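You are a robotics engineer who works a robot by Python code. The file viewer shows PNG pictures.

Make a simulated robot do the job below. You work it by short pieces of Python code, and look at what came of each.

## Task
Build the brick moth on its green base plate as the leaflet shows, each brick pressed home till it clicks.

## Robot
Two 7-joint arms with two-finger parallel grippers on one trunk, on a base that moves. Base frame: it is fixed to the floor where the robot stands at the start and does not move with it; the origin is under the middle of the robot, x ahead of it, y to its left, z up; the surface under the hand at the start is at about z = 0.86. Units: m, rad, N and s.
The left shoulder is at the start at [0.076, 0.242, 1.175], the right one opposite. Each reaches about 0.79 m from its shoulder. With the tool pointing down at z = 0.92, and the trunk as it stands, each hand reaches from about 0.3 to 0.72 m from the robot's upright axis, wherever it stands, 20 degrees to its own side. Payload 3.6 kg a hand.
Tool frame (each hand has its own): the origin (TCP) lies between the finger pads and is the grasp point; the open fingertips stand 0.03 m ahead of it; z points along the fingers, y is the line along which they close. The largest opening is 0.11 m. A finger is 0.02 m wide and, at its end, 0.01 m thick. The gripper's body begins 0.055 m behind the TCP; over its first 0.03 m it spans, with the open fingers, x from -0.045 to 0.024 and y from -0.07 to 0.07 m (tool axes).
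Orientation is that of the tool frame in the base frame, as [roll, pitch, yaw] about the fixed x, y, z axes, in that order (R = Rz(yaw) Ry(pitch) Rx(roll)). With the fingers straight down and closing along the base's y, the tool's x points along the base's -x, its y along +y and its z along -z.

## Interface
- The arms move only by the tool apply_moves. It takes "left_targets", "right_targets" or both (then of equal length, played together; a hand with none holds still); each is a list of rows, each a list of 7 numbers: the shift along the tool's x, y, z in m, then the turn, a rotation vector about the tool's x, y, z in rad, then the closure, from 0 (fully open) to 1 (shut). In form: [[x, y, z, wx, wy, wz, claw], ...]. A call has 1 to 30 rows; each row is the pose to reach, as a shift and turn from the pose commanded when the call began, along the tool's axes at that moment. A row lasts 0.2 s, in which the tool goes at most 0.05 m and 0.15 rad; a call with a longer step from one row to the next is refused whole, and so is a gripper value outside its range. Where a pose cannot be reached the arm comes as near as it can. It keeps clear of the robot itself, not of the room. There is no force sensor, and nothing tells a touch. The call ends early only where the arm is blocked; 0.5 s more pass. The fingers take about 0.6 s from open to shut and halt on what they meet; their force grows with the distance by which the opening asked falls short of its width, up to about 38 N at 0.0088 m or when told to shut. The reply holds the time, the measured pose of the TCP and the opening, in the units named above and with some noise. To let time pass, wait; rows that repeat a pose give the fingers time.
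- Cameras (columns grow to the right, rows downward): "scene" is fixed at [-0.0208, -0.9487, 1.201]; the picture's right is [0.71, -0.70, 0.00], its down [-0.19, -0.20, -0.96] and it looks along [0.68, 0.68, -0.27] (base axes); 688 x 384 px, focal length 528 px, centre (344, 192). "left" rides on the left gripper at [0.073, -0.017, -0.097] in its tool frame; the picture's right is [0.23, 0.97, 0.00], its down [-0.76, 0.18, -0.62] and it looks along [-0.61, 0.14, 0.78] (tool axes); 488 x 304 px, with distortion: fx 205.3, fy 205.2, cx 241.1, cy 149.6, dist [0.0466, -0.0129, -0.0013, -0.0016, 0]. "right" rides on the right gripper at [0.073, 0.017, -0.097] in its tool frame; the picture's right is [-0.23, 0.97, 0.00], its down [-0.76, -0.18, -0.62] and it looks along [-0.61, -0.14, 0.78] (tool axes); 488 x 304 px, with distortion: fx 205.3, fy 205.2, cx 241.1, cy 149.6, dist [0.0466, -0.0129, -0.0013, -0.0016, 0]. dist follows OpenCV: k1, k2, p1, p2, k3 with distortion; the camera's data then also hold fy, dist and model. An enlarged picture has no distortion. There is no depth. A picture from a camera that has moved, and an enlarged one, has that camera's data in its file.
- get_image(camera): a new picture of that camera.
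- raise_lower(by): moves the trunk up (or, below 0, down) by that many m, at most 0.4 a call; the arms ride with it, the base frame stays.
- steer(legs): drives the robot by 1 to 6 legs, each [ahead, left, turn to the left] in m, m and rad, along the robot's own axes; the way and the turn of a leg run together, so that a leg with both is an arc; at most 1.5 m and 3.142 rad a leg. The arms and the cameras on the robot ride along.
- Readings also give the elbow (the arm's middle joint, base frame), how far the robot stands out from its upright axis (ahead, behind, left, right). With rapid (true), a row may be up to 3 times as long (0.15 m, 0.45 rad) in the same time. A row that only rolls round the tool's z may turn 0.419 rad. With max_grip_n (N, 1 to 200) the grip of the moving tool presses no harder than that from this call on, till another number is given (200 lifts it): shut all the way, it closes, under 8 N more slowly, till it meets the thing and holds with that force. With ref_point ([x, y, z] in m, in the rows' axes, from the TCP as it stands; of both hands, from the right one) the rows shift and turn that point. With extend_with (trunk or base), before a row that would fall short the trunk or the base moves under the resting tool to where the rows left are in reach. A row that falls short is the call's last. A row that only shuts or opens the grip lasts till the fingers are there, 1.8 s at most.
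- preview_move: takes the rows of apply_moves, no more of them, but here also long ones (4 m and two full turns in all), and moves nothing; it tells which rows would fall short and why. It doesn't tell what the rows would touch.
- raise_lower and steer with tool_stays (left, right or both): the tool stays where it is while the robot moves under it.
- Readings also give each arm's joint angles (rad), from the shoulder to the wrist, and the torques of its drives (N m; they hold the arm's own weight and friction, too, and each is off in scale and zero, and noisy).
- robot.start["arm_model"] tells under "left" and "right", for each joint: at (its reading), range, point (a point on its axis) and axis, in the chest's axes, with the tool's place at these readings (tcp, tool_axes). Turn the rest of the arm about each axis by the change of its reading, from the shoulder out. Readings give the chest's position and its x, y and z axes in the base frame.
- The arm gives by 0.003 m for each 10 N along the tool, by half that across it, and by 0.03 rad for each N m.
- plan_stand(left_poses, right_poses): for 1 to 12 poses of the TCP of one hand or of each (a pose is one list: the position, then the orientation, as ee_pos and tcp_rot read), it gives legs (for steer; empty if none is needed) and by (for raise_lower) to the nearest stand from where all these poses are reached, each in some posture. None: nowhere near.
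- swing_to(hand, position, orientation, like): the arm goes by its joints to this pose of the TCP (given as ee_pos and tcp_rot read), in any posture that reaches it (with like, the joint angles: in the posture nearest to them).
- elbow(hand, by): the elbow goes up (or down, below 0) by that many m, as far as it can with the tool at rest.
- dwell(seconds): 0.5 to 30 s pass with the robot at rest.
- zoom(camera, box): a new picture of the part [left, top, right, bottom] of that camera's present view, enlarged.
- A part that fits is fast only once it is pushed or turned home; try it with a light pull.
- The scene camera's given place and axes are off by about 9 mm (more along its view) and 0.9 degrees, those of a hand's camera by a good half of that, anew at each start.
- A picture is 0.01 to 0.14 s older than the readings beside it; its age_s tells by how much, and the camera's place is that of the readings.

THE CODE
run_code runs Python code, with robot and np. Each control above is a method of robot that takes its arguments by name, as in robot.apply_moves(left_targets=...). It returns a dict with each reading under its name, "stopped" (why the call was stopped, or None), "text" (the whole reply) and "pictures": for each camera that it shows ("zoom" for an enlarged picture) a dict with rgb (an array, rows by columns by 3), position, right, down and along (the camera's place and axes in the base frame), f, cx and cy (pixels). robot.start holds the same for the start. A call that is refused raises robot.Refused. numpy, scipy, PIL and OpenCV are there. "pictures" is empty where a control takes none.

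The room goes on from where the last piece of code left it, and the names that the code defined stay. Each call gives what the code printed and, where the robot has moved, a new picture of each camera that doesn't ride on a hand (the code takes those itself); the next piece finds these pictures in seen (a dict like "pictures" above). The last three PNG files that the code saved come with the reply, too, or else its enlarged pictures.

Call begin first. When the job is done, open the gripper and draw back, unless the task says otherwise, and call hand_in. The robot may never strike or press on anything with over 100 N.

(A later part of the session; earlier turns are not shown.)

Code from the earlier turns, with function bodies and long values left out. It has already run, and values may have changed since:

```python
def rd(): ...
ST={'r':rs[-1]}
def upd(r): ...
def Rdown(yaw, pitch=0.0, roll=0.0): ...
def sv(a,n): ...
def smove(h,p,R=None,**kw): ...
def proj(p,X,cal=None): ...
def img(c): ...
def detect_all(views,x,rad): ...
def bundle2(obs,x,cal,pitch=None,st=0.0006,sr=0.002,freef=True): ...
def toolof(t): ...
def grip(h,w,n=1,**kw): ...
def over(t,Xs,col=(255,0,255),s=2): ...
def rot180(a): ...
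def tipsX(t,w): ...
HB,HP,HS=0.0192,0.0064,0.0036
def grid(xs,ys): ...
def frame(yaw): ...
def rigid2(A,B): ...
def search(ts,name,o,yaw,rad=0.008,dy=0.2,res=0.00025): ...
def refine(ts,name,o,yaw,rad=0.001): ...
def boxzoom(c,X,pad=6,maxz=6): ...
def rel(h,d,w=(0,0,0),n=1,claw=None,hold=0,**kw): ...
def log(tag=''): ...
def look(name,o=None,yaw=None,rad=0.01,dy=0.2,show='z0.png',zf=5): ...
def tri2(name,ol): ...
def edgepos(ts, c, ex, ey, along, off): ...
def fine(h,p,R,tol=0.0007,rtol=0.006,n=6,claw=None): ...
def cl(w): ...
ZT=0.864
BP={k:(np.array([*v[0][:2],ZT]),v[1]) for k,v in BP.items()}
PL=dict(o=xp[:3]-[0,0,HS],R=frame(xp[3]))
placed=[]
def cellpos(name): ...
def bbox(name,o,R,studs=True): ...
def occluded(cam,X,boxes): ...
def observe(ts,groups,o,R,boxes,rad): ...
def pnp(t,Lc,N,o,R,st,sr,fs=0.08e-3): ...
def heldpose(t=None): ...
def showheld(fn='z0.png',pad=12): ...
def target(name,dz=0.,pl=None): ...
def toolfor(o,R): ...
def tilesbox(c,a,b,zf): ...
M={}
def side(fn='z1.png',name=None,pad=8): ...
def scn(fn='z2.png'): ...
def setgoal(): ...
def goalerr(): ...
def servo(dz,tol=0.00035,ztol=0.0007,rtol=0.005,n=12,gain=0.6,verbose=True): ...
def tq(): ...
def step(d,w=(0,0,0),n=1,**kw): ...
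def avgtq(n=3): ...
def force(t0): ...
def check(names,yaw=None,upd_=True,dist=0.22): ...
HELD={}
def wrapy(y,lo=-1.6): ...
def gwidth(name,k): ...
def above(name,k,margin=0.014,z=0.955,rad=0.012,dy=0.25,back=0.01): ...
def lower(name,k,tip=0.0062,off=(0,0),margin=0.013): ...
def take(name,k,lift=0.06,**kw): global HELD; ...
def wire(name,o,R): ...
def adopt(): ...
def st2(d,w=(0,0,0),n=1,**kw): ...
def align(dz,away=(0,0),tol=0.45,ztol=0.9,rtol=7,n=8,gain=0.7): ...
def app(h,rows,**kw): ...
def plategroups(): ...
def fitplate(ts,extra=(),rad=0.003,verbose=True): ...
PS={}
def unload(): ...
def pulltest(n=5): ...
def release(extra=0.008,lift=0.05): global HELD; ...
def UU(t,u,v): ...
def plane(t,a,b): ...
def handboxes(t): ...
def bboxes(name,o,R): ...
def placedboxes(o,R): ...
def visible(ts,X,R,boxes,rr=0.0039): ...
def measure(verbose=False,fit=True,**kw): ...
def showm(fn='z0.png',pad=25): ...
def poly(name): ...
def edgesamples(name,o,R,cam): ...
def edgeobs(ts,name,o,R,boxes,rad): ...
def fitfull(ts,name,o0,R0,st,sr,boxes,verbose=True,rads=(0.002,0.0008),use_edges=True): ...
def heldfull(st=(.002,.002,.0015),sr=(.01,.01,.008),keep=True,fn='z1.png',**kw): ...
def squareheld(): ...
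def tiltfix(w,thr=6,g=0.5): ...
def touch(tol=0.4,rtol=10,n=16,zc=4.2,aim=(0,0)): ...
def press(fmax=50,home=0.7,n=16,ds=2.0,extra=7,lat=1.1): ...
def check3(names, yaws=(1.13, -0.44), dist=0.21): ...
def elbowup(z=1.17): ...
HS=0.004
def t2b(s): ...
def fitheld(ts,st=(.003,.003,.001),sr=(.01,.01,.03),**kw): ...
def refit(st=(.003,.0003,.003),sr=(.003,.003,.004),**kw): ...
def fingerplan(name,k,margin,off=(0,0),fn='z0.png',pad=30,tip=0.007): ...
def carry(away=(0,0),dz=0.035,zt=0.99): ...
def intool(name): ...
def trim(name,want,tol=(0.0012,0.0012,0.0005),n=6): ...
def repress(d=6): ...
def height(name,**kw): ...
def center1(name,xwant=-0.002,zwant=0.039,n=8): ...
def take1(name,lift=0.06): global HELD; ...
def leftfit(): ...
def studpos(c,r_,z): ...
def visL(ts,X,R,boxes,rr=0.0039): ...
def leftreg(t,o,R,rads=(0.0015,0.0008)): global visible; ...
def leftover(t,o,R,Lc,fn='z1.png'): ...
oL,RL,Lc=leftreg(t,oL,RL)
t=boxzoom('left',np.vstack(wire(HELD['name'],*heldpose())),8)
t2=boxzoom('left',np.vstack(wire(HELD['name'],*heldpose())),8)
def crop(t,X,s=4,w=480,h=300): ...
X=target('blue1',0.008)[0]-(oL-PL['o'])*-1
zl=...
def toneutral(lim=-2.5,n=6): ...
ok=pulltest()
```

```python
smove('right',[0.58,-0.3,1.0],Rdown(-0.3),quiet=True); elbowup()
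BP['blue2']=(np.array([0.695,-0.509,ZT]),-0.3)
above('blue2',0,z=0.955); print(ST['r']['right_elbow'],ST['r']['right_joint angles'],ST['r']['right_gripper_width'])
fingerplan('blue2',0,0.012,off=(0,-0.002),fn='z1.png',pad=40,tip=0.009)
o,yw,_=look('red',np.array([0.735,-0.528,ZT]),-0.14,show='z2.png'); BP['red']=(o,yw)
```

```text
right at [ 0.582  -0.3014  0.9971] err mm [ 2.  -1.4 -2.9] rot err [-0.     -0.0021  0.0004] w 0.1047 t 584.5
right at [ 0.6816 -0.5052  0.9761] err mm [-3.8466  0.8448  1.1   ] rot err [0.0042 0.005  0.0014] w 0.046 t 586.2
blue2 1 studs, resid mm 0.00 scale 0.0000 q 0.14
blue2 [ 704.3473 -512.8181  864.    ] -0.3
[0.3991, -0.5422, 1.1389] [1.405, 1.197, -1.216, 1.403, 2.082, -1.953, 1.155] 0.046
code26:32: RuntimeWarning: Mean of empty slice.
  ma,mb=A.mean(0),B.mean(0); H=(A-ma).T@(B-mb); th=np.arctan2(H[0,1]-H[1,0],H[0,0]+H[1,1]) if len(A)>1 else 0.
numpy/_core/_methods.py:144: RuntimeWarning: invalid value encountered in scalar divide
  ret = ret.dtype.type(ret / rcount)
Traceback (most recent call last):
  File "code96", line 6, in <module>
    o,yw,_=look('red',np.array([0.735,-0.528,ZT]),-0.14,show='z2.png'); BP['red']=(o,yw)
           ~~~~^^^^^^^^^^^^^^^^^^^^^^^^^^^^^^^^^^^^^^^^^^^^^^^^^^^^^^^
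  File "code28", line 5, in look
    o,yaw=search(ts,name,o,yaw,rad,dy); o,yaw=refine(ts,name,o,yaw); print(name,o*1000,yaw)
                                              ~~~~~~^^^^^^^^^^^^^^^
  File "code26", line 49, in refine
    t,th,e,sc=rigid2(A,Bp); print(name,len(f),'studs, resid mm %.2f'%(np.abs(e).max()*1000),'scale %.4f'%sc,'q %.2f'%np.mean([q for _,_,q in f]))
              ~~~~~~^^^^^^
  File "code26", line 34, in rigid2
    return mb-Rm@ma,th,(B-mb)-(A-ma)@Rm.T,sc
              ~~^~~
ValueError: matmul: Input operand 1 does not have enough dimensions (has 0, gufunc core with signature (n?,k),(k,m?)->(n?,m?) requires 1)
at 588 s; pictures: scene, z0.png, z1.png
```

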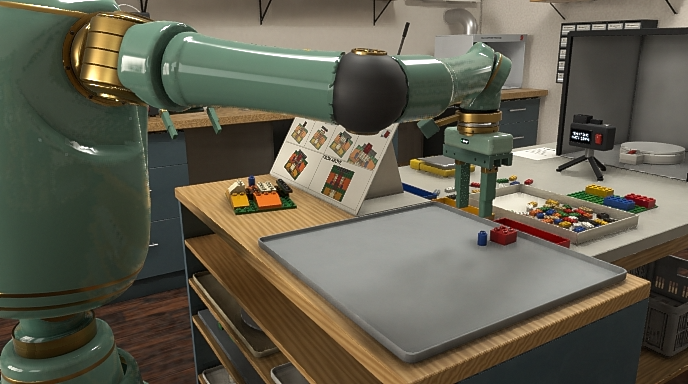

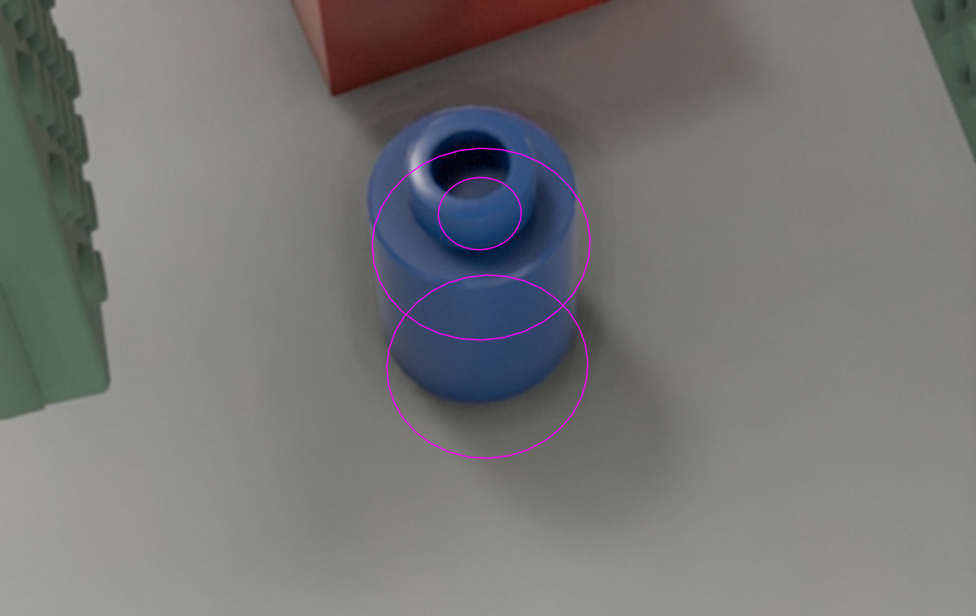

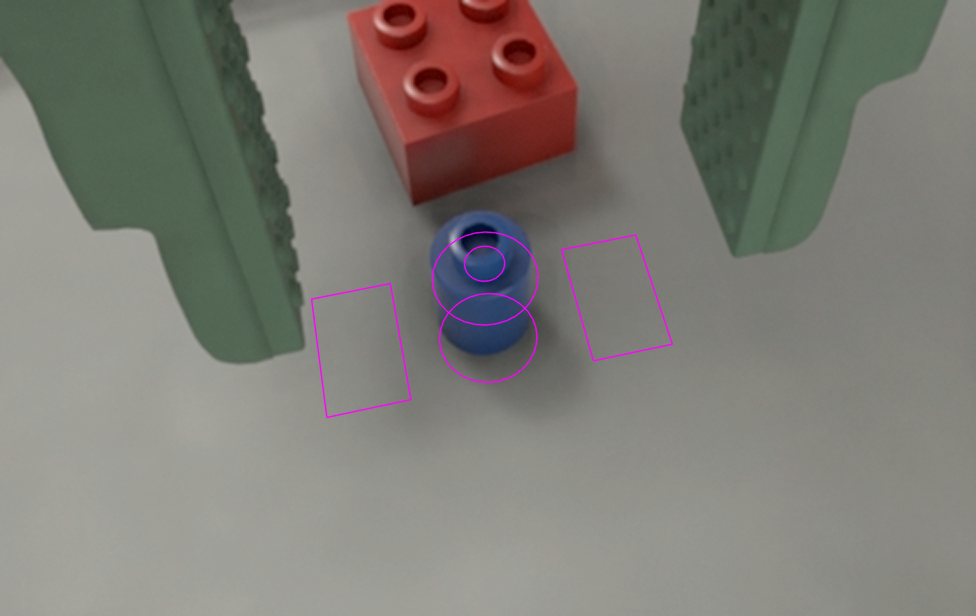

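```python
o,yw,_=look('blue2',np.array([0.709,-0.513,ZT]),-0.3,rad=0.006); BP['blue2']=(o,yw)
fingerplan('blue2',0,0.012,off=(0,-0.002),fn='z1.png',pad=40,tip=0.009)
o,yw,_=look('red',np.array([0.751,-0.531,ZT]),-0.18,rad=0.008,show='z2.png'); BP['red']=(o,yw)
```

```text
blue2 1 studs, resid mm 0.00 scale 0.0000 q 0.41
blue2 [ 708.2357 -514.1191  864.    ] -0.3
red 4 studs, resid mm 0.09 scale 0.9944 q 0.39
red [ 746.0537 -530.6891  864.    ] -0.12394907197566474
at 588 s; pictures: z0.png, z1.png, z2.png
```

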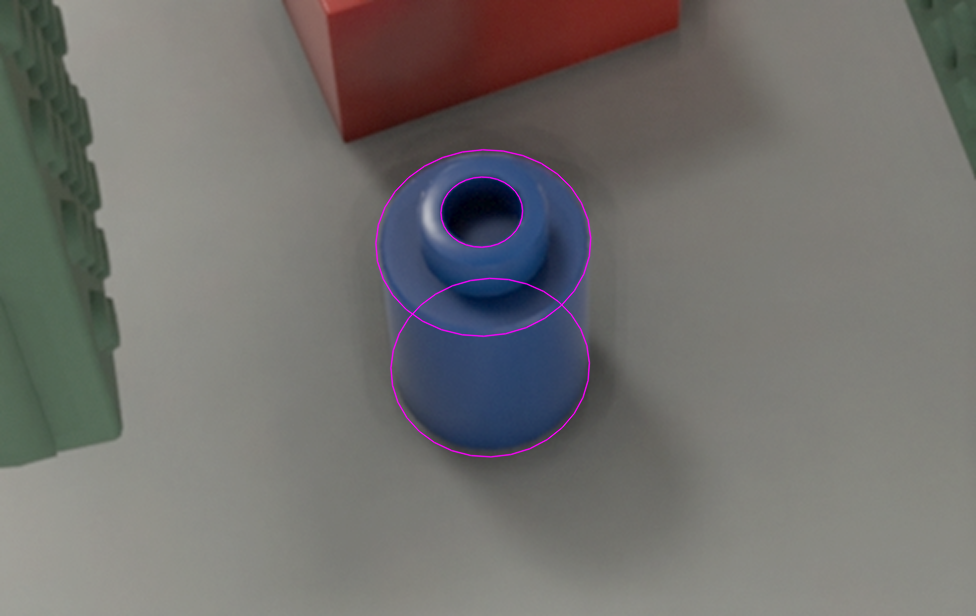

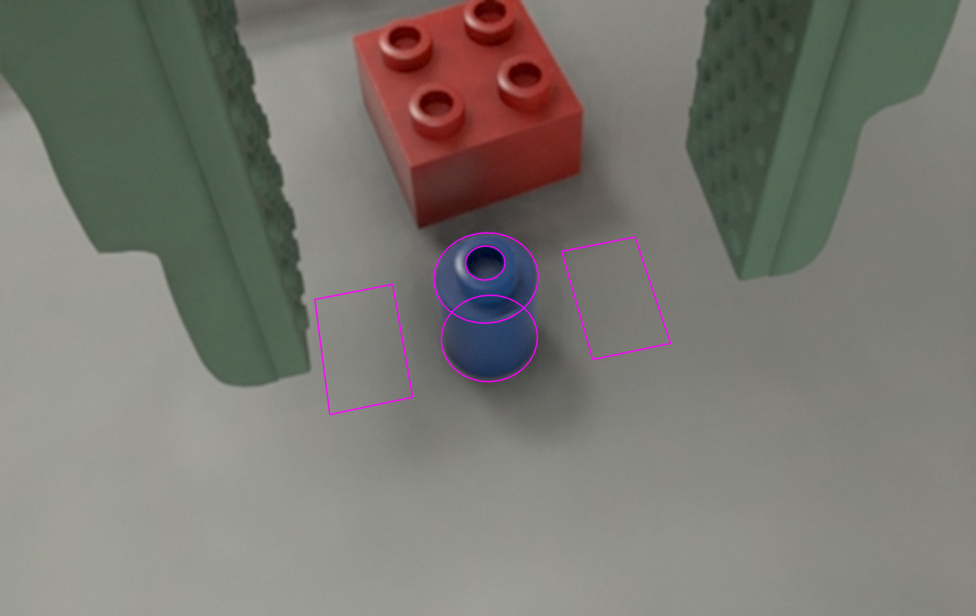

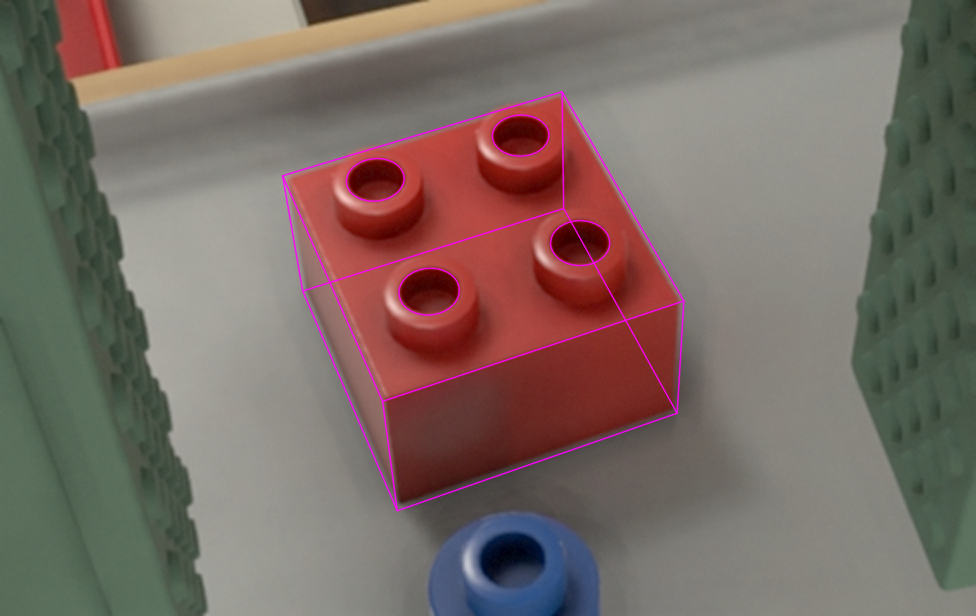

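```python
lower('blue2',0,tip=0.009,off=(0,-0.002),margin=0.012); center1('blue2'); take1('blue2')
GAP=0.0003; heldfull(st=(.003,.003,.003),sr=(.001,.001,.001),keep=False); print(HELD['o']*1000)
showheld('z0.png')
```

```text
right at [ 0.7088 -0.5117  0.93  ] err mm [ 2.475  1.828 -2.   ] rot err [ 0.0059  0.0034 -0.0006] w 0.028 t 589.0
blue2 1 studs, resid mm 0.00 scale 0.0000 q 0.47
blue2 [ 708.7063 -514.0384  864.    ] -0.3
fine 0 err mm [-0.9956 -0.5527  0.7   ] rot [-0.0021 -0.0014 -0.0016]
fine 0 err mm [0.5044 0.0473 0.    ] rot [-0.0021 -0.0014 -0.0016]
blue2 1 studs, resid mm 0.00 scale 0.0000 q 0.31
blue2 [ 706.0866 -511.2624  864.    ] -0.3
brick in tool [ 1.8716  1.7428 38.9936]
blue2 1 studs, resid mm 0.00 scale 0.0000 q 0.32
blue2 [ 706.0956 -511.2506  864.    ] -0.3
in tool [ 1.87  1.76 38.99]
blue2 1 studs, resid mm 0.00 scale 0.0000 q 0.33
blue2 [ 707.2722 -513.7951  864.    ] -0.3
in tool [-3.18 -2.04 39.32]
blue2 1 studs, resid mm 0.00 scale 0.0000 q 0.33
blue2 [ 708.3853 -513.7093  864.    ] -0.3
in tool [-3.81  0.32 39.41]
blue2 1 studs, resid mm 0.00 scale 0.0000 q 0.33
blue2 [ 708.1764 -514.2693  864.    ] -0.3
in tool [-2.5  -0.57 39.01]
blue2 1 studs, resid mm 0.00 scale 0.0000 q 0.33
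blue2 [ 707.1411 -512.6324  864.    ] -0.3
in tool [ 0.67  1.1  39.  ]
blue2 1 studs, resid mm 0.00 scale 0.0000 q 0.33
blue2 [ 707.0409 -514.2026  864.    ] -0.3
in tool [-1.26 -1.41 37.9 ]
blue2 1 studs, resid mm 0.00 scale 0.0000 q 0.31
blue2 [ 708.072  -514.4044  864.    ] -0.3
in tool [-4.68 -0.43 38.62]
blue2 1 studs, resid mm 0.00 scale 0.0000 q 0.32
blue2 [ 707.2565 -513.7544  864.    ] -0.3
in tool [-0.62  1.38 39.8 ]
width 0.0152
width 0.0147
arm moved [0.6 0.2 0.1]
width 0.0147
 held: 1 studs, med 0.00 max 0.00 change [0.0783 1.357  0.0015] [-0.0009  0.0018  0.    ] in tool [-3.569  -0.0783 38.9026]
 fit blue2: studs 1 max 0.03; edges 27 med 0.11; change [-0.02 -0.1   0.14 -0.18 -0.06  0.  ]
  in tool [-3.4725 -0.0549 38.7615] tilt [ 0.0631  0.1841 -0.0001]
[-3.569  -0.0783 38.9026]
at 600 s; pictures: scene, z1.png, z0.png
```

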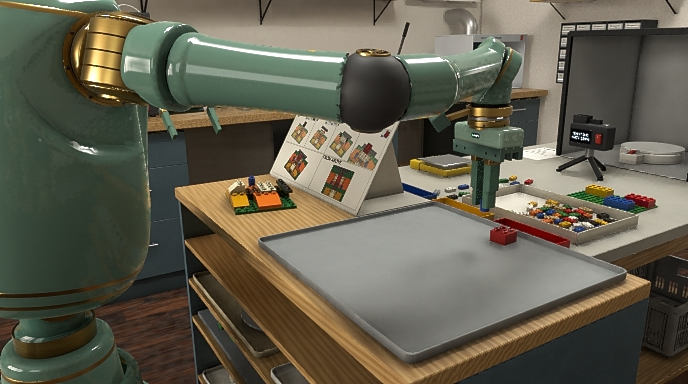

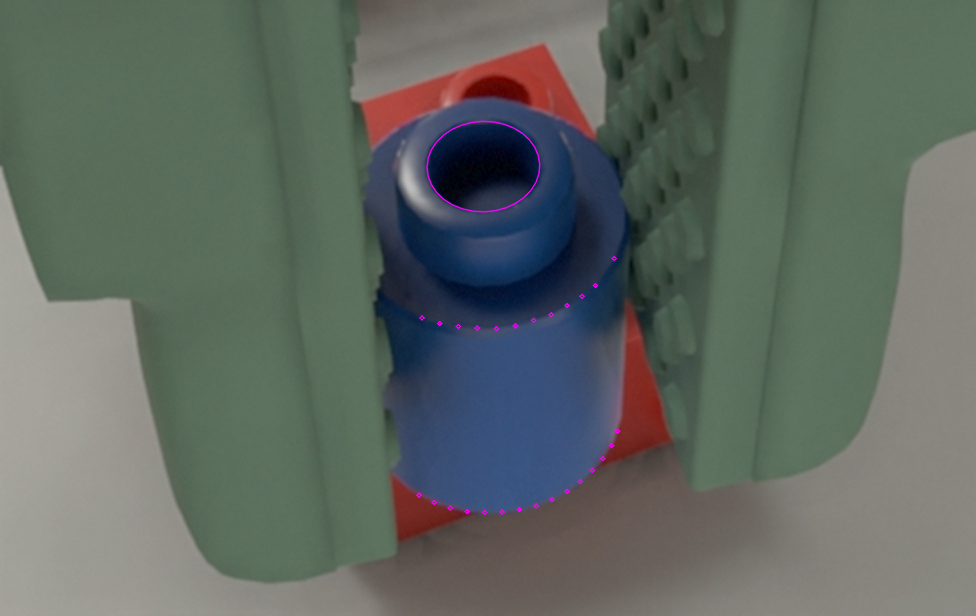

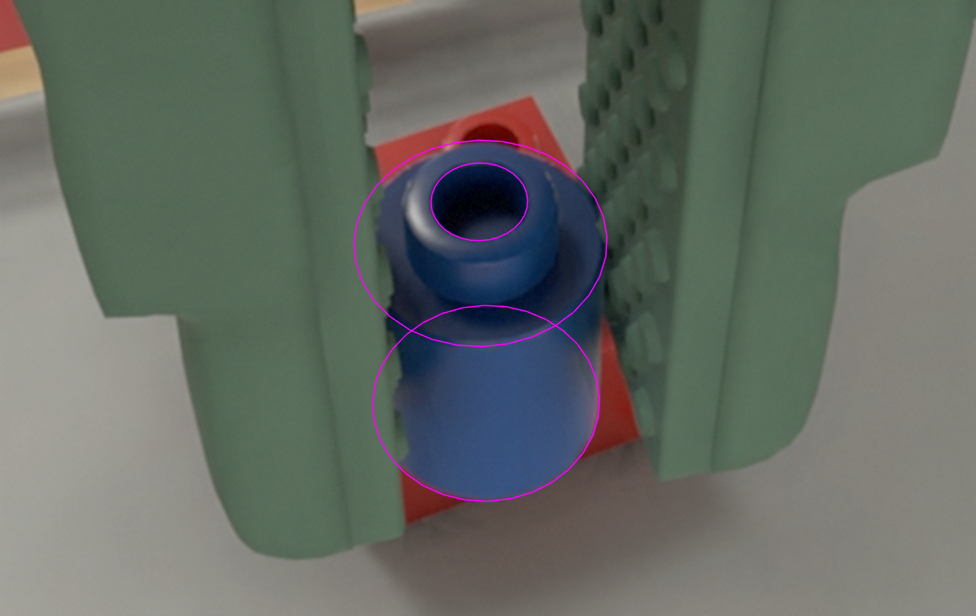

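```python
carry((0,0),dz=0.035); align(9,(0,0.4),tol=0.9,ztol=1.5); print(align(6,(0,0.45),tol=0.5,ztol=1.0)); ok=touch(zc=4.0,aim=(0,0.45),tol=0.4)
scn('z1.png'); zl=9
if ok:
    for i in range(9):
        e,w=st2([0,0,-1.4]); PS['down']+=1.4; F=force(PS['T0']); print('      F',np.round(F,1))
        if F[2]<-11 and abs(e[2]-zl)<0.00008: break
        if F[2]<-16: break
        zl=e[2]
showm(); scn()
```

```text
right at [ 0.5712 -0.2817  0.9925] err mm [ 1.2 -1.7  2.5] rot err [ 0.0022 -0.0008  0.0044] w 0.0147 t 602.8
right at [ 0.5736 -0.0556  0.987 ] err mm [-1.4339 -0.2929 -3.    ] rot err [ 0.0014  0.0016 -0.0021] w 0.0147 t 604.5
 held: 1 studs, med 0.00 max 0.00 change [-0.0572  0.063   0.0002] [-0.0015 -0.0037  0.    ] in tool [-3.632  -0.021  38.9023]
 plate: 28 studs, med 0.05, n>0.3: 0 shift [ 0.1173 -1.051  -0.8822] rot [ 1.9327 -0.1518 -0.5579]
OFF [ 0.5  -1.   36.52] mrad [-2. -1. -2.] n 28 z 960.1 held [-3.63 -0.02 38.9 ] pl [ 0.1 -1.1 -0.9]
[0.5558, -0.3409, 1.1411] [1.614, 0.38, -1.518, 1.96, 2.129, -1.983, 2.688]
d [ -0.4   1.  -27.5] OFF [-0.28  0.11  7.62] mrad [-1. -1. -2.] n 21 z 932.1 held [-3.63 -0.   38.9 ] pl [ 0.2  0.5 -0.2]
d [ 0.2  0.2 -1.1] OFF [0.41 0.07 6.69] mrad [-2. -1. -3.] n 21 z 930.3 held [-3.62  0.   38.9 ] pl [-1.8  1.   0.3]
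True
d [-0.2  0.2 -2. ] OFF [0.63 0.44 4.76] mrad [-2. -1. -2.] n 21 z 929.2 held [-3.66 -0.01 38.9 ] pl [ 0.7 -0.3  1.3]
d [-0.4  0.  -1.5] OFF [-0.09  0.14  3.82] mrad [-4. -1.  4.] n 21 z 928.1 held [-3.62  0.   38.9 ] pl [-0.2  0.1 -0.9]
touch ok, F [ 0.7  0.6 -0.8]
d [ 0.   0.  -1.4] OFF [-0.1   0.19  3.  ] mrad [-3. -1.  4.] n 20 z 927.8 held [-3.64 -0.01 38.9 ] pl [-0.   0.1 -0.4]
      F [-0.2  0.5 -2.2]
d [ 0.   0.  -1.4] OFF [-0.11  0.22  2.47] mrad [-3. -2.  4.] n 20 z 926.6 held [-3.65 -0.01 38.9 ] pl [-0.9  0.4 -0.8]
      F [-0.9  0.8 -4.4]
d [ 0.   0.  -1.4] OFF [-0.11  0.17  0.83] mrad [-3. -2.  4.] n 20 z 925.4 held [-3.61 -0.01 38.9 ] pl [ 0.6 -0.4  0.2]
      F [-1.   0.8 -3.7]
d [ 0.   0.  -1.4] OFF [-0.11  0.18  0.1 ] mrad [-2. -2.  4.] n 20 z 924.6 held [-3.61 -0.01 38.9 ] pl [0.8 0.6 0.2]
      F [-2.   0.9 -7. ]
d [ 0.   0.  -1.4] OFF [-0.11  0.21  0.1 ] mrad [-2. -2.  4.] n 20 z 924.6 held [-3.64 -0.01 38.9 ] pl [-1.2 -0.3 -0.2]
      F [ -2.5   0.8 -12.4]
at 613 s; pictures: scene, z1.png, z0.png, z2.png
```

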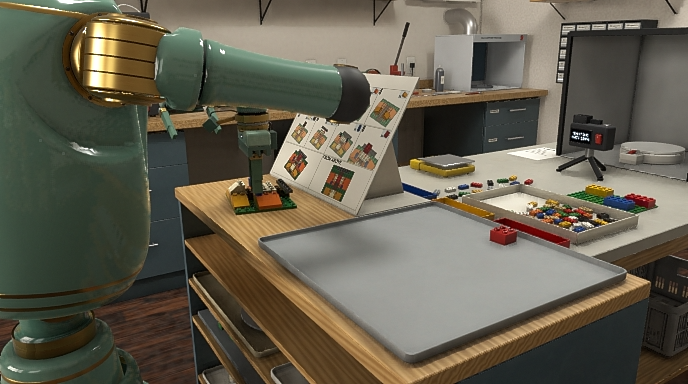

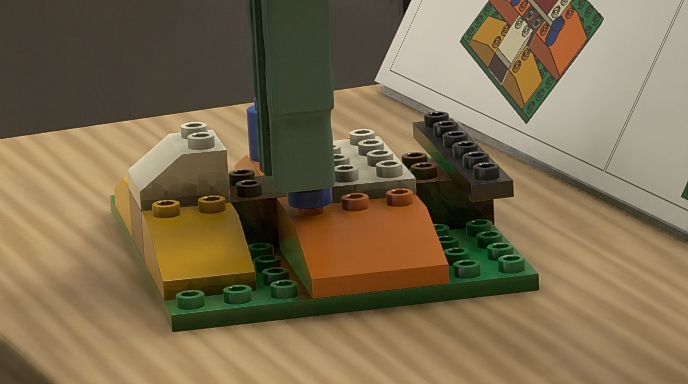

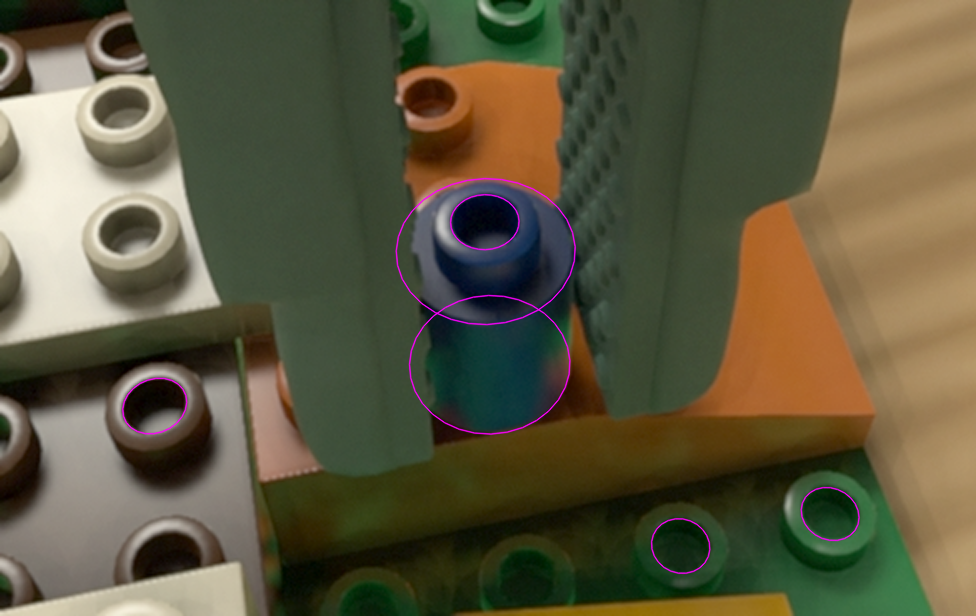

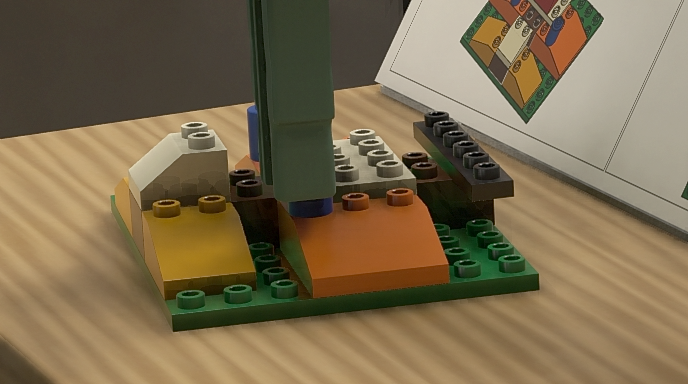

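```python
toneutral(-5); ok=pulltest()
if ok:
    repress(4); toneutral(-3.5)
    grip('right',0.026,max_grip_n=200); release(0.012); ts=check3(placed); scn()
    smove('right',[0.58,-0.3,1.0],Rdown(-0.3),quiet=True); elbowup()
    above('red',0,z=0.955,rad=0.008); print(ST['r']['right_elbow'],ST['r']['right_joint angles'],ST['r']['right_gripper_width'])
    fingerplan('red',0,0.013,fn='z0.png',pad=35)
```

```text
d [0.  0.  3.7] OFF [-0.12  0.21  0.1 ] mrad [ 1. -1.  3.] n 20 z 924.6 held [-3.64 -0.03 38.9 ] pl [ 0.1 -0.1 -0.2]
      F [ 0.2  0.3 -2.3]
d [0.  0.  1.7] OFF [-0.12  0.19  0.08] mrad [-1.  3.  2.] n 19 z 925.2 held [-3.63 -0.01 38.9 ] pl [ 0.9 -0.3  1.3]
      rise 0.6 F [ 0.3 -0.1  2. ]
d [0.  0.  1.7] OFF [-0.12  0.16  0.3 ] mrad [ 0. 27.  2.] n 20 z 927.3 held [-3.63  0.   38.9 ] pl [0.6 0.3 2.3]
      rise 2.7 F [0.4 0.4 1.5]
d [ 0.   0.  -3.9] OFF [-0.07  0.16  0.34] mrad [ 1. -0.  3.] n 20 z 924.4 held [-3.64 -0.01 38.9 ] pl [-0.9  0.3 -0.2]
      rise -0.2 F [-0.5 -0.7 -0.5]
d [ 0.  0. -2.] OFF [-0.1   0.16  0.15] mrad [ 2. -1.  4.] n 20 z 924.3 held [-3.65 -0.02 38.9 ] pl [-0.  -0.1 -0. ]
      F [-1.2  0.3 -5.5]
d [ 0.  0. -2.] OFF [-0.13  0.19  0.05] mrad [ 2. -1.  5.] n 20 z 924.2 held [-3.63 -0.02 38.9 ] pl [-0.1  0.   0. ]
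      F [-1.7  0.2 -9.8]
d [0.  0.  3.5] OFF [-0.12  0.18  0.07] mrad [ 2. -1.  5.] n 20 z 924.3 held [-3.63 -0.02 38.9 ] pl [-0.2  0.1  0.1]
      F [-1.1  0.3 -3.9]
d [0.  0.  1.2] OFF [-0.12  0.2   0.08] mrad [ 1. -1.  5.] n 20 z 924.3 held [-3.64 -0.01 38.9 ] pl [-0.2  0.2  0.1]
      F [-0.9  0.3 -1.8]
width 0.0255
width 0.0285
  brown6  [4, 2] offset mm [-0.02  0.04  0.16] resid 0.03
  or1     [3, 2] offset mm [ 0.02 -0.01  0.21] resid 0.05
  or2     [2, 2] offset mm [-0.01 -0.01  0.21] resid 0.04
  yel2    [2] offset mm [ 0.02 -0.24  0.91] resid 0.02
  yel1    [2, 2] offset mm [0.08 0.07 0.34] resid 0.03
  cslope  [2, 2] offset mm [-0.06  0.03  0.3 ] resid 0.06
  brown2  [2, 2] offset mm [-0.01 -0.01  0.1 ] resid 0.05
  black   [6, 6] offset mm [ 0.02 -0.06  0.23] resid 0.10
  cplate  [8, 8] offset mm [-0.02 -0.    0.21] resid 0.06
  blue1   [1, 1] offset mm [ 0.05 -0.05  0.24] resid 0.00
  blue2   [1, 1] offset mm [-0.06 -0.03  0.21] resid 0.02
plate at [ 0.6029 -0.0222  0.8657] -0.4208013892139071
red 4 studs, resid mm 0.08 scale 1.0054 q 0.44
red [ 746.6373 -530.6859  864.    ] -0.12554839333939005
[0.4479, -0.5121, 1.1266] [1.428, 1.016, -1.124, 1.058, 2.016, -2.03, 0.836] 0.0619
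at 634 s; pictures: scene, z2.png, z0.png
```

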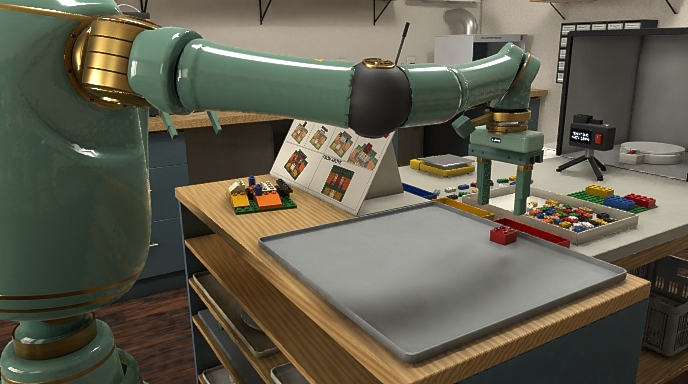

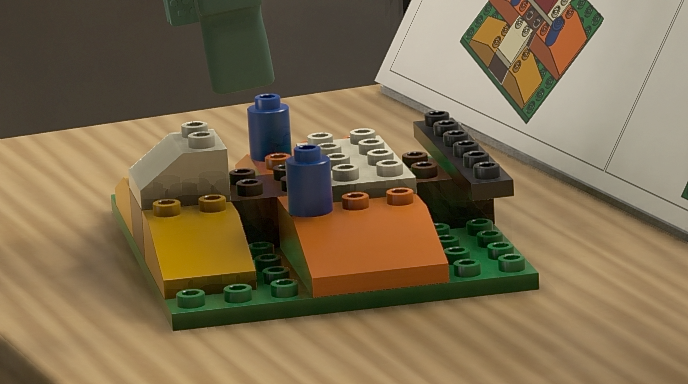

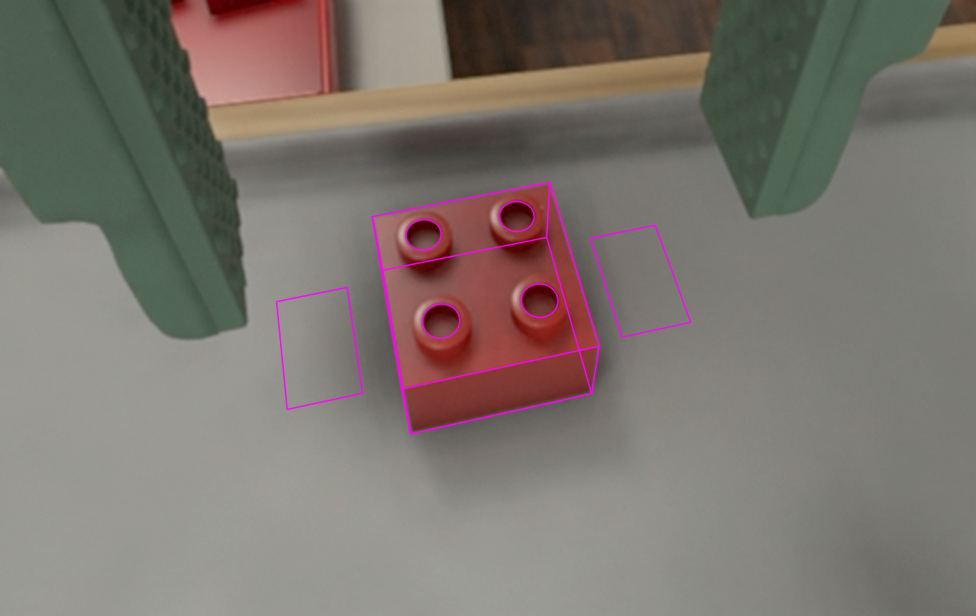

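```python
lower('red',0,tip=0.0075); take('red',0); squareheld(); refit()
assert abs(ST['r']['right_gripper_width']-0.0305)<0.002
FK=dict(st=(.0005,.0003,.0002),sr=(.001,.001,.001))
carry((0,0),dz=0.03); align(9,(0,0),tol=1.0,ztol=1.8); print(align(6,(0,0),tol=0.6,ztol=1.2)); ok=touch(zc=4.3); showm(); side(); scn()
```

```text
right at [ 0.7452 -0.533   0.9336] err mm [-1.4373 -2.3141  1.6   ] rot err [-0.0027 -0.0007 -0.001 ] w 0.0449 t 635.6
red 4 studs, resid mm 0.08 scale 0.9939 q 0.46
red [ 745.4376 -529.9735  864.    ] -0.1247296649850741
fine 1 err mm [0.7624 0.2735 0.    ] rot [ 0.0043 -0.0025  0.0041]
fine 1 err mm [-0.2376  0.0735  0.2   ] rot [-0.0038  0.0065 -0.0038]
red 4 studs, resid mm 0.09 scale 0.9918 q 0.44
red [ 745.2772 -530.6025  864.    ] -0.12638227155853524
brick in tool [-0.3928 -0.5136 37.7011]
width 0.0302
width 0.0302
 held: 4 studs, med 0.02 max 0.03 change [-0.0095  0.1036  0.3168] [-0.425   1.636   4.2417] in tool [-0.4945  0.008  37.3836]
 refit 4 max 0.05 [-0.2213 -0.054  37.1375] [-2.072  -0.748  -2.3722]
 refit 4 max 0.05 [-0.2235 -0.0539 37.1379] [-2.0678 -0.767  -2.3567]
right at [ 0.6166 -0.031   0.9918] err mm [-0.7986 -2.4346  1.8   ] rot err [0.006  0.002  0.0016] w 0.0302 t 647.0
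right at [ 0.6178 -0.026   0.9569] err mm [ 0.4014  2.5654 -1.5334] rot err [ 0.0005  0.     -0.0064] w 0.0302 t 648.0
 held: 4 studs, med 0.05 max 0.07 change [-0.0124  0.2121 -0.0567] [-0.0711 -0.0125  0.1578] in tool [-0.4345 -0.0409 37.1943]
 plate: 20 studs, med 0.10, n>0.3: 2 shift [-0.7107 -0.1528  0.1048] rot [ 2.5316 -1.6578 -1.443 ]
OFF [-2.39 -1.34 29.32] mrad [-1.  2. -5.] n 20 z 958.8 held [-0.43 -0.04 37.19] pl [-0.7 -0.2  0.1]
[0.5666, -0.3102, 1.1349] [1.597, 0.271, -1.494, 1.724, 2.112, -1.998, 2.569]
d [  1.7   0.9 -20.3] OFF [-1.08  0.37 10.03] mrad [-2.  0.  3.] n 19 z 938.9 held [-0.49 -0.04 37.27] pl [-1.8  1.7 -0.2]
d [ 0.8 -0.3 -0.7] OFF [-0.03  0.74  8.12] mrad [ 1. -3.  4.] n 14 z 937.2 held [-0.53 -0.03 37.33] pl [ 2.9 -1.7 -0.7]
d [ 0.  -0.5 -1.5] OFF [0.39 0.45 5.44] mrad [-0.  1. -6.] n 18 z 934.6 held [-0.54 -0.05 37.37] pl [-0.2  0.9 -0.4]
True
d [-0.2 -0.3 -2. ] OFF [0.07 0.14 4.05] mrad [ 0.  1. -6.] n 17 z 934.3 held [-0.55 -0.05 37.38] pl [-1.  -0.1 -1.5]
touch ok, F [-0.3 -0.5 -2. ]
at 653 s; pictures: scene, z0.png, z1.png, z2.png
```

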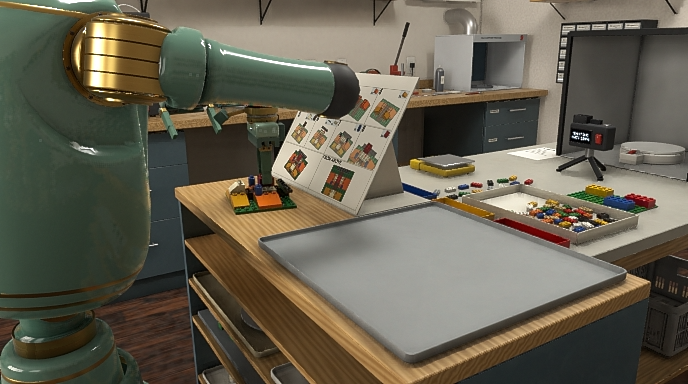

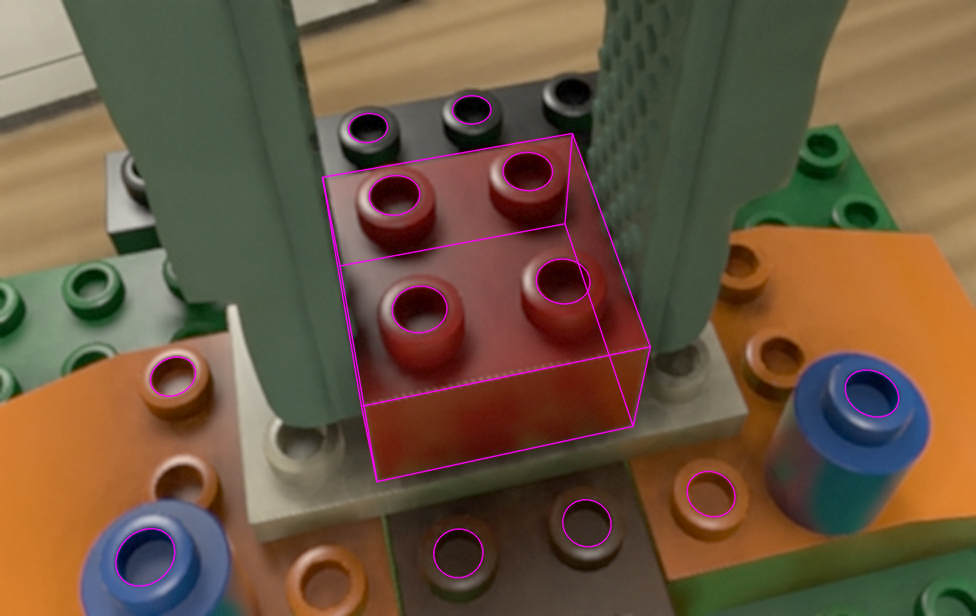

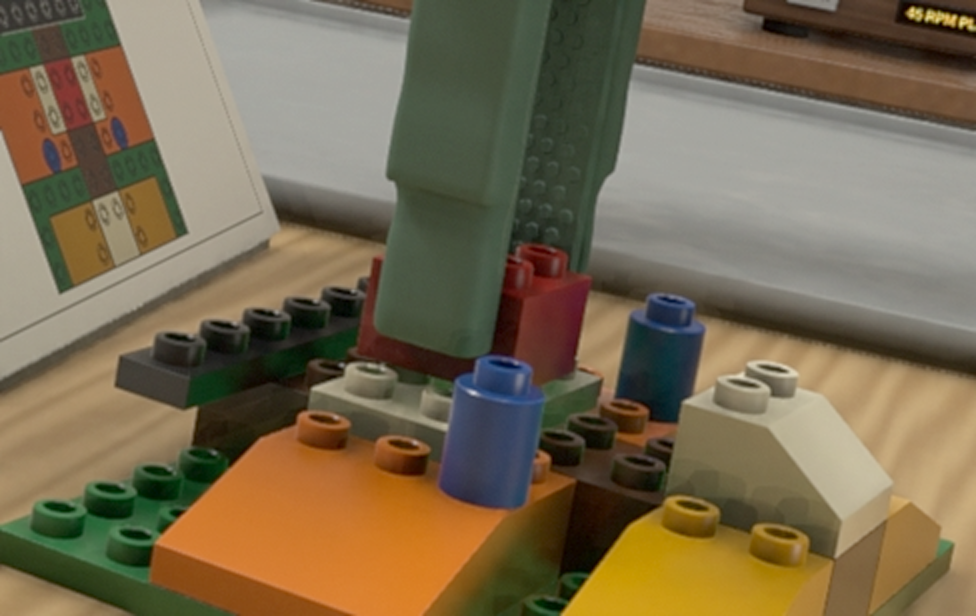

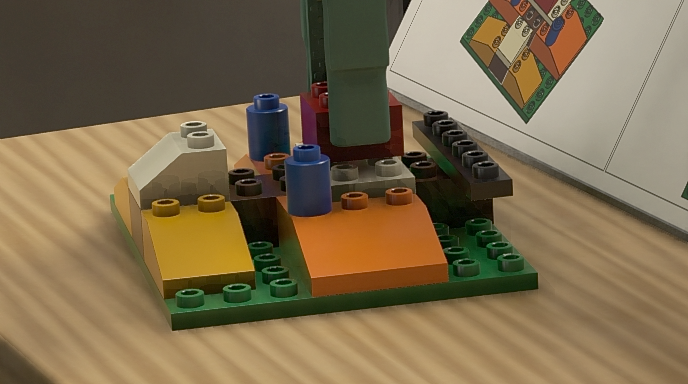

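```python
ok=press(fmax=34,home=1.0,ds=1.8,extra=12); print(ok)
if ok:
    unload(); ok=pulltest(); scn('z0.png')
    if ok:
        repress(11); toneutral(-3.5); release(0.010); ts=check3(placed,yaws=(1.13,-0.44,-1.4)); side('z1.png','red'); scn()
```

```text
d [ 0.   0.  -1.8] OFF [0.07 0.21 3.49] mrad [-1.  4.  3.] n 17 z 933.9 held [-0.59 -0.05 37.42] pl [ 0.4  0.2 -0.2]
      F [ 0.7 -0.1 -4.8]
d [ 0.   0.  -1.8] OFF [0.09 0.22 3.48] mrad [ 3.  6. -1.] n 15 z 932.9 held [-0.6  -0.07 37.45] pl [ 0.1 -0.2 -0.4]
      F [-0.5  0.1 -8. ]
d [ 0.   0.  -1.8] OFF [0.08 0.23 3.1 ] mrad [3. 7. 0.] n 16 z 932.6 held [-0.63 -0.06 37.47] pl [ 0.7 -1.5 -0.1]
      F [  0.2  -0.6 -11. ]
d [ 0.   0.  -1.8] POOR PLATE FIT 11 0.09407644072211571
 plate: 11 studs, med 0.09, n>0.3: 3 shift [-0.0904  0.3425 -0.2652] rot [-5.204   2.9657  2.2099]
OFF [0.04 0.32 0.94] mrad [9. 1. 2.] n 11 z 929.6 held [-0.64 -0.05 37.5 ] pl [-0.1  0.3 -0.3]
      F [ 1.5 -0.6 -9.9]
d [ 0.   0.  -1.8] OFF [0.04 0.24 0.26] mrad [4. 4. 1.] n 14 z 929.6 held [-0.64 -0.06 37.51] pl [0.1 0.3 0.2]
      F [ -0.1  -2.2 -13.4]
d [ 0.   0.  -1.8] OFF [0.05 0.24 0.28] mrad [4. 3. 1.] n 15 z 929.5 held [-0.63 -0.07 37.5 ] pl [-0.  -0.1  0.2]
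      F [ -1.3  -0.6 -20.1]
d [ 0.   0.  -1.8] OFF [0.04 0.24 0.25] mrad [4. 2. 1.] n 15 z 929.5 held [-0.65 -0.06 37.51] pl [-1.1  0.8  1.1]
      F [ -1.3  -2.5 -20.6]
d [ 0.   0.  -1.8] OFF [0.06 0.27 0.3 ] mrad [5. 2. 0.] n 15 z 929.5 held [-0.66 -0.07 37.53] pl [-0.  -0.1  1.1]
      F [ -3.3  -2.4 -25.1]
True
d [0.  0.  8.9] OFF [0.04 0.26 0.19] mrad [4. 2. 2.] n 15 z 929.5 held [-0.66 -0.06 37.53] pl [ 0.2 -0.3  1.2]
      F [ 0.4 -1.1 -5.1]
d [0.  0.  1.7] OFF [0.09 0.26 0.51] mrad [ 4.  3. -0.] n 15 z 929.5 held [-0.66 -0.07 37.52] pl [ 0.5 -0.3 -0.1]
      rise 0.0 F [-0.7  0.4 -1.9]
d [0.  0.  1.7] OFF [0.09 0.26 0.49] mrad [ 4.  3. -0.] n 15 z 931.6 held [-0.66 -0.07 37.53] pl [-0.2 -0.4  1.3]
      rise 2.1 F [ 0.8 -0.1  1.3]
d [ 0.   0.  -3.3] POOR PLATE FIT 17 0.1681205227351753
 plate: 17 studs, med 0.17, n>0.3: 8 shift [ 0.4395 -1.5113  0.1833] rot [-8.3403 -7.9876  2.3149]
OFF [0.18 0.26 1.25] mrad [ 5.  7. -4.] n 17 z 929.8 held [-0.65 -0.06 37.51] pl [ 0.4 -1.5  0.2]
      rise 0.3 F [ 0.5 -0.2 -3.6]
d [ 0.   0.  -5.5] OFF [0.07 0.27 0.66] mrad [ 2.  6. -1.] n 15 z 929.7 held [-0.65 -0.06 37.5 ] pl [-0.3  0.3 -0.5]
      F [ -1.5  -0.7 -18.7]
d [ 0.   0.  -5.5] OFF [0.01 0.27 0.21] mrad [3. 3. 0.] n 15 z 929.5 held [-0.65 -0.06 37.51] pl [ 0.7  1.4 -0.1]
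      F [ -2.4  -1.5 -29.6]
d [ 0.   0.  10.5] OFF [-0.04  0.29  0.16] mrad [-2.  2.  1.] n 17 z 929.6 held [-0.68 -0.03 37.51] pl [-1.8 -0.8 -0.7]
      F [-1.6  0.1 -4. ]
d [0.  0.  1.2] OFF [0.02 0.3  0.39] mrad [-0.  3. -1.] n 16 z 929.6 held [-0.66 -0.04 37.48] pl [ 1.4 -0.8  0.4]
      F [ 0.5 -0.3 -4.7]
d [0.  0.  1.4] OFF [-0.    0.29  0.36] mrad [-1.  2. -1.] n 16 z 929.6 held [-0.65 -0.03 37.47] pl [0.  0.2 0.5]
      F [-0.7  0.3 -1.9]
width 0.0425
  brown6  [4, 2, 4] offset mm [ 0.02 -0.03  0.18] resid 0.08
  or1     [1, 2, 1] offset mm [ 0.02 -0.03  0.16] resid 0.08
  or2     [2, 2, 3] offset mm [-0.03 -0.02  0.18] resid 0.04
  yel2    [2, 2] offset mm [-0.04 -0.07  0.36] resid 0.10
  yel1    [2, 2] offset mm [0.07 0.07 0.31] resid 0.03
  cslope  [2, 2, 2] offset mm [-0.05  0.03  0.27] resid 0.05
  brown2 hidden
  black   [6, 6, 5] offset mm [ 0.01 -0.09  0.22] resid 0.06
  cplate  [2, 4, 2] offset mm [-0.    0.01  0.21] resid 0.07
  blue1   [1, 1, 1] offset mm [ 0.03 -0.06  0.17] resid 0.03
  blue2   [1, 1, 1] offset mm [-0.07 -0.04  0.21] resid 0.08
  red     [4, 4, 4] offset mm [0.   0.08 0.28] resid 0.08
plate at [ 0.6025 -0.0224  0.8657] -0.42070335330403386
at 677 s; pictures: scene, z0.png, z1.png, z2.png
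```

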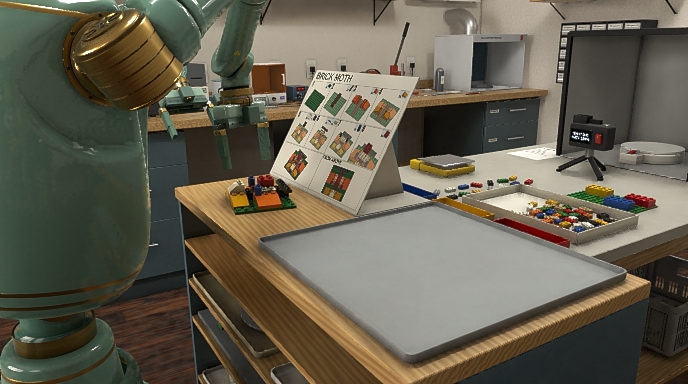

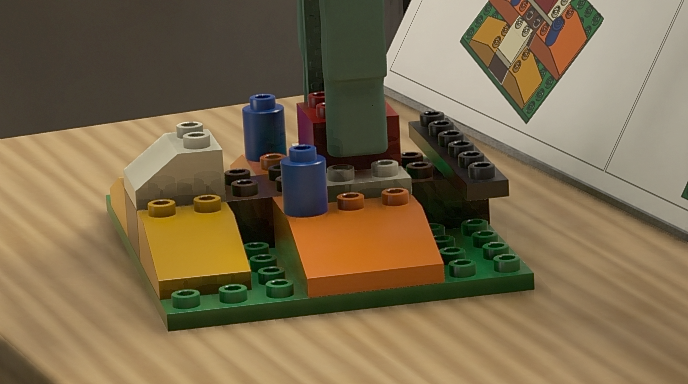

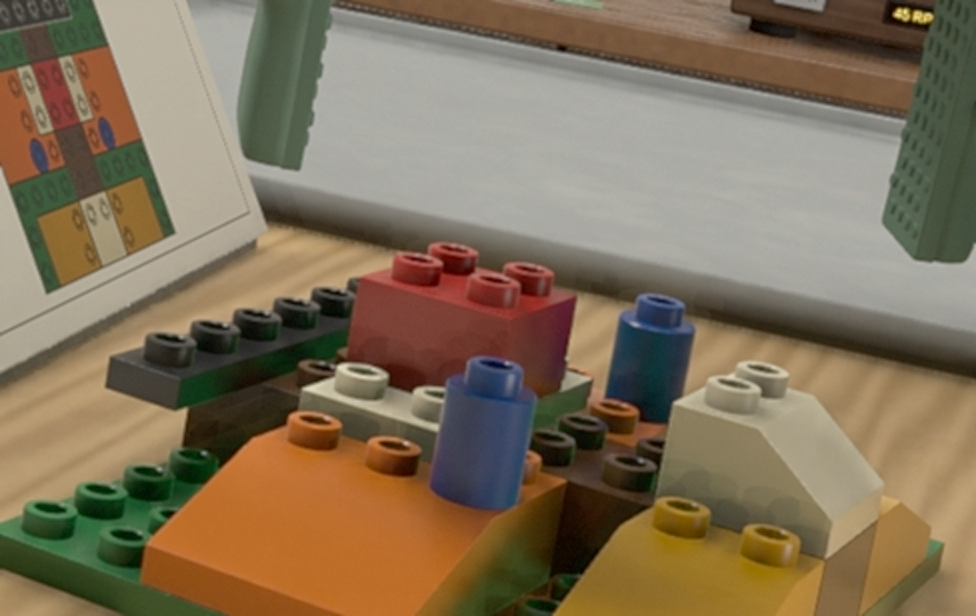

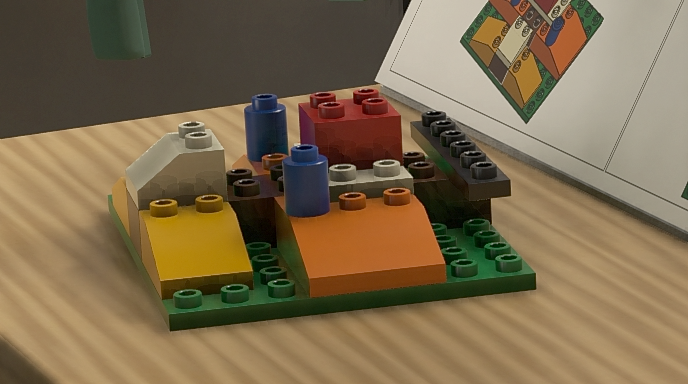

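```python
def tipview():
    X=PL['o']+np.array([[sx*0.075,sy*0.06,z] for sx in(-1,1) for sy in(-1,1) for z in (0.004,0.04)])@PL['R'].T
    uv=proj(img('right'),X); ts=tilesbox('right',np.maximum(uv.min(0)-3,[110,20]),np.minimum(uv.max(0)+3,[380,196]),3.6)
    o,R=fitplate(ts,verbose=False); M['pl']=(o,R); M['ts']=ts; adopt(); p,Rt=toolof(ts[0]); tip=R.T@(p+Rt[:,2]*0.03-o)
    print('tip',np.round(tip*1000,2),'n',M['npl'],'tilt',np.round(R.T@Rt[:,2]*1000)[:2],'x axis',np.round(R.T@Rt[:,0],3)[:2]); return tip
def tipto(t,tol=0.0009,n=5):
    tip=tipview()
    for i in range(n):
        e=tip-t
        if np.abs(e).max()<tol: return True
        rel('right',-PL['R']@e*np.where(np.abs(e)>0.0025,1,0.7).max(),n=int(1+np.linalg.norm(e)/0.008),hold=1); tip=tipview()
    return np.abs(tip-t).max()<1.5*tol
def tippress(xy,ztop,fmax=30):
    yaw=np.arctan2(PL['R'][1,1],PL['R'][0,1])+np.pi/2; R=Rdown(yaw); t=np.array([*xy,ztop]); w=PL['o']+PL['R']@t
    smove('right',w+[0,0,0.03+0.06],R,quiet=True); elbowup(); smove('right',w+[0,0,0.03+0.032],R,quiet=True); upd(rd())
    assert tipto(t+[0,0,0.028],0.0012); assert tipto(t+[0,0,0.003])
    T0=avgtq(3); down=0
    for i in range(9):
        rel('right',[0,0,-0.0025],hold=1); down+=0.0025; tipview(); F=force(T0); print('     F',np.round(F,1))
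        if F[2]<-fmax: break
    t_=boxzoom('left',np.array([w+[0,0,0.02],w-[0,0,0.02]]),14); sv(rot180(over(t_,[])),'z1.png'); scn()
    rel('right',[0,0,down],n=4); rel('right',[0,0,0.05],n=5)
smove('right',[0.57,-0.03,1.0],Rdown(-0.2),quiet=True); elbowup(); grip('right',0.0,max_grip_n=10)
tippress((0.030,-0.048),HB+HS)
```

```text
elbow [0.5656, -0.3191, 1.1751] [1.735, 0.307, -1.518, 1.925, 2.244, -1.974, 2.499] None
width 0.0237
elbow [0.5653, -0.3207, 1.1616] [1.698, 0.302, -1.546, 2.004, 2.183, -1.953, 1.223] None
tip [ 29.81 -49.25  55.53] n 23 tilt [-2. -4.] x axis [ 1.    -0.002]
tip [ 30.06 -47.73  50.8 ] n 21 tilt [-2. -4.] x axis [ 1.    -0.001]
tip [ 30.05 -47.73  50.81] n 21 tilt [-2. -4.] x axis [ 1.    -0.001]
tip [ 30.09 -47.14  28.49] n 14 tilt [-0. -4.] x axis [ 1.    -0.002]
tip [ 29.37 -48.41  26.13] n 15 tilt [-1. -5.] x axis [ 1.    -0.002]
tip [ 29.5  -47.89  23.86] n 15 tilt [-1. -6.] x axis [ 1.    -0.002]
     F [ 0.9 -0.   1.5]
tip [ 29.38 -47.65  23.37] n 15 tilt [-1. -4.] x axis [ 1.    -0.002]
     F [ 0.1 -0.2 -3.7]
tip [ 29.38 -47.65  23.27] n 15 tilt [-4. -2.] x axis [ 1.    -0.002]
     F [  0.4  -0.2 -10.3]
tip [ 29.37 -47.66  23.26] n 15 tilt [-7. -2.] x axis [ 1.    -0.002]
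     F [ -1.   -1.7 -15.4]
tip [ 29.36 -47.66  23.17] n 15 tilt [-8.  1.] x axis [ 1.    -0.002]
     F [ -2.   -2.  -22.4]
tip [ 29.36 -47.64  23.13] n 15 tilt [-10.   0.] x axis [ 1.    -0.002]
     F [ -1.7  -0.3 -27.3]
tip [ 29.35 -47.65  23.13] n 15 tilt [-12.  -1.] x axis [ 1.    -0.002]
     F [ -3.7  -0.1 -37. ]
at 702 s; pictures: scene, z1.png, z2.png
```

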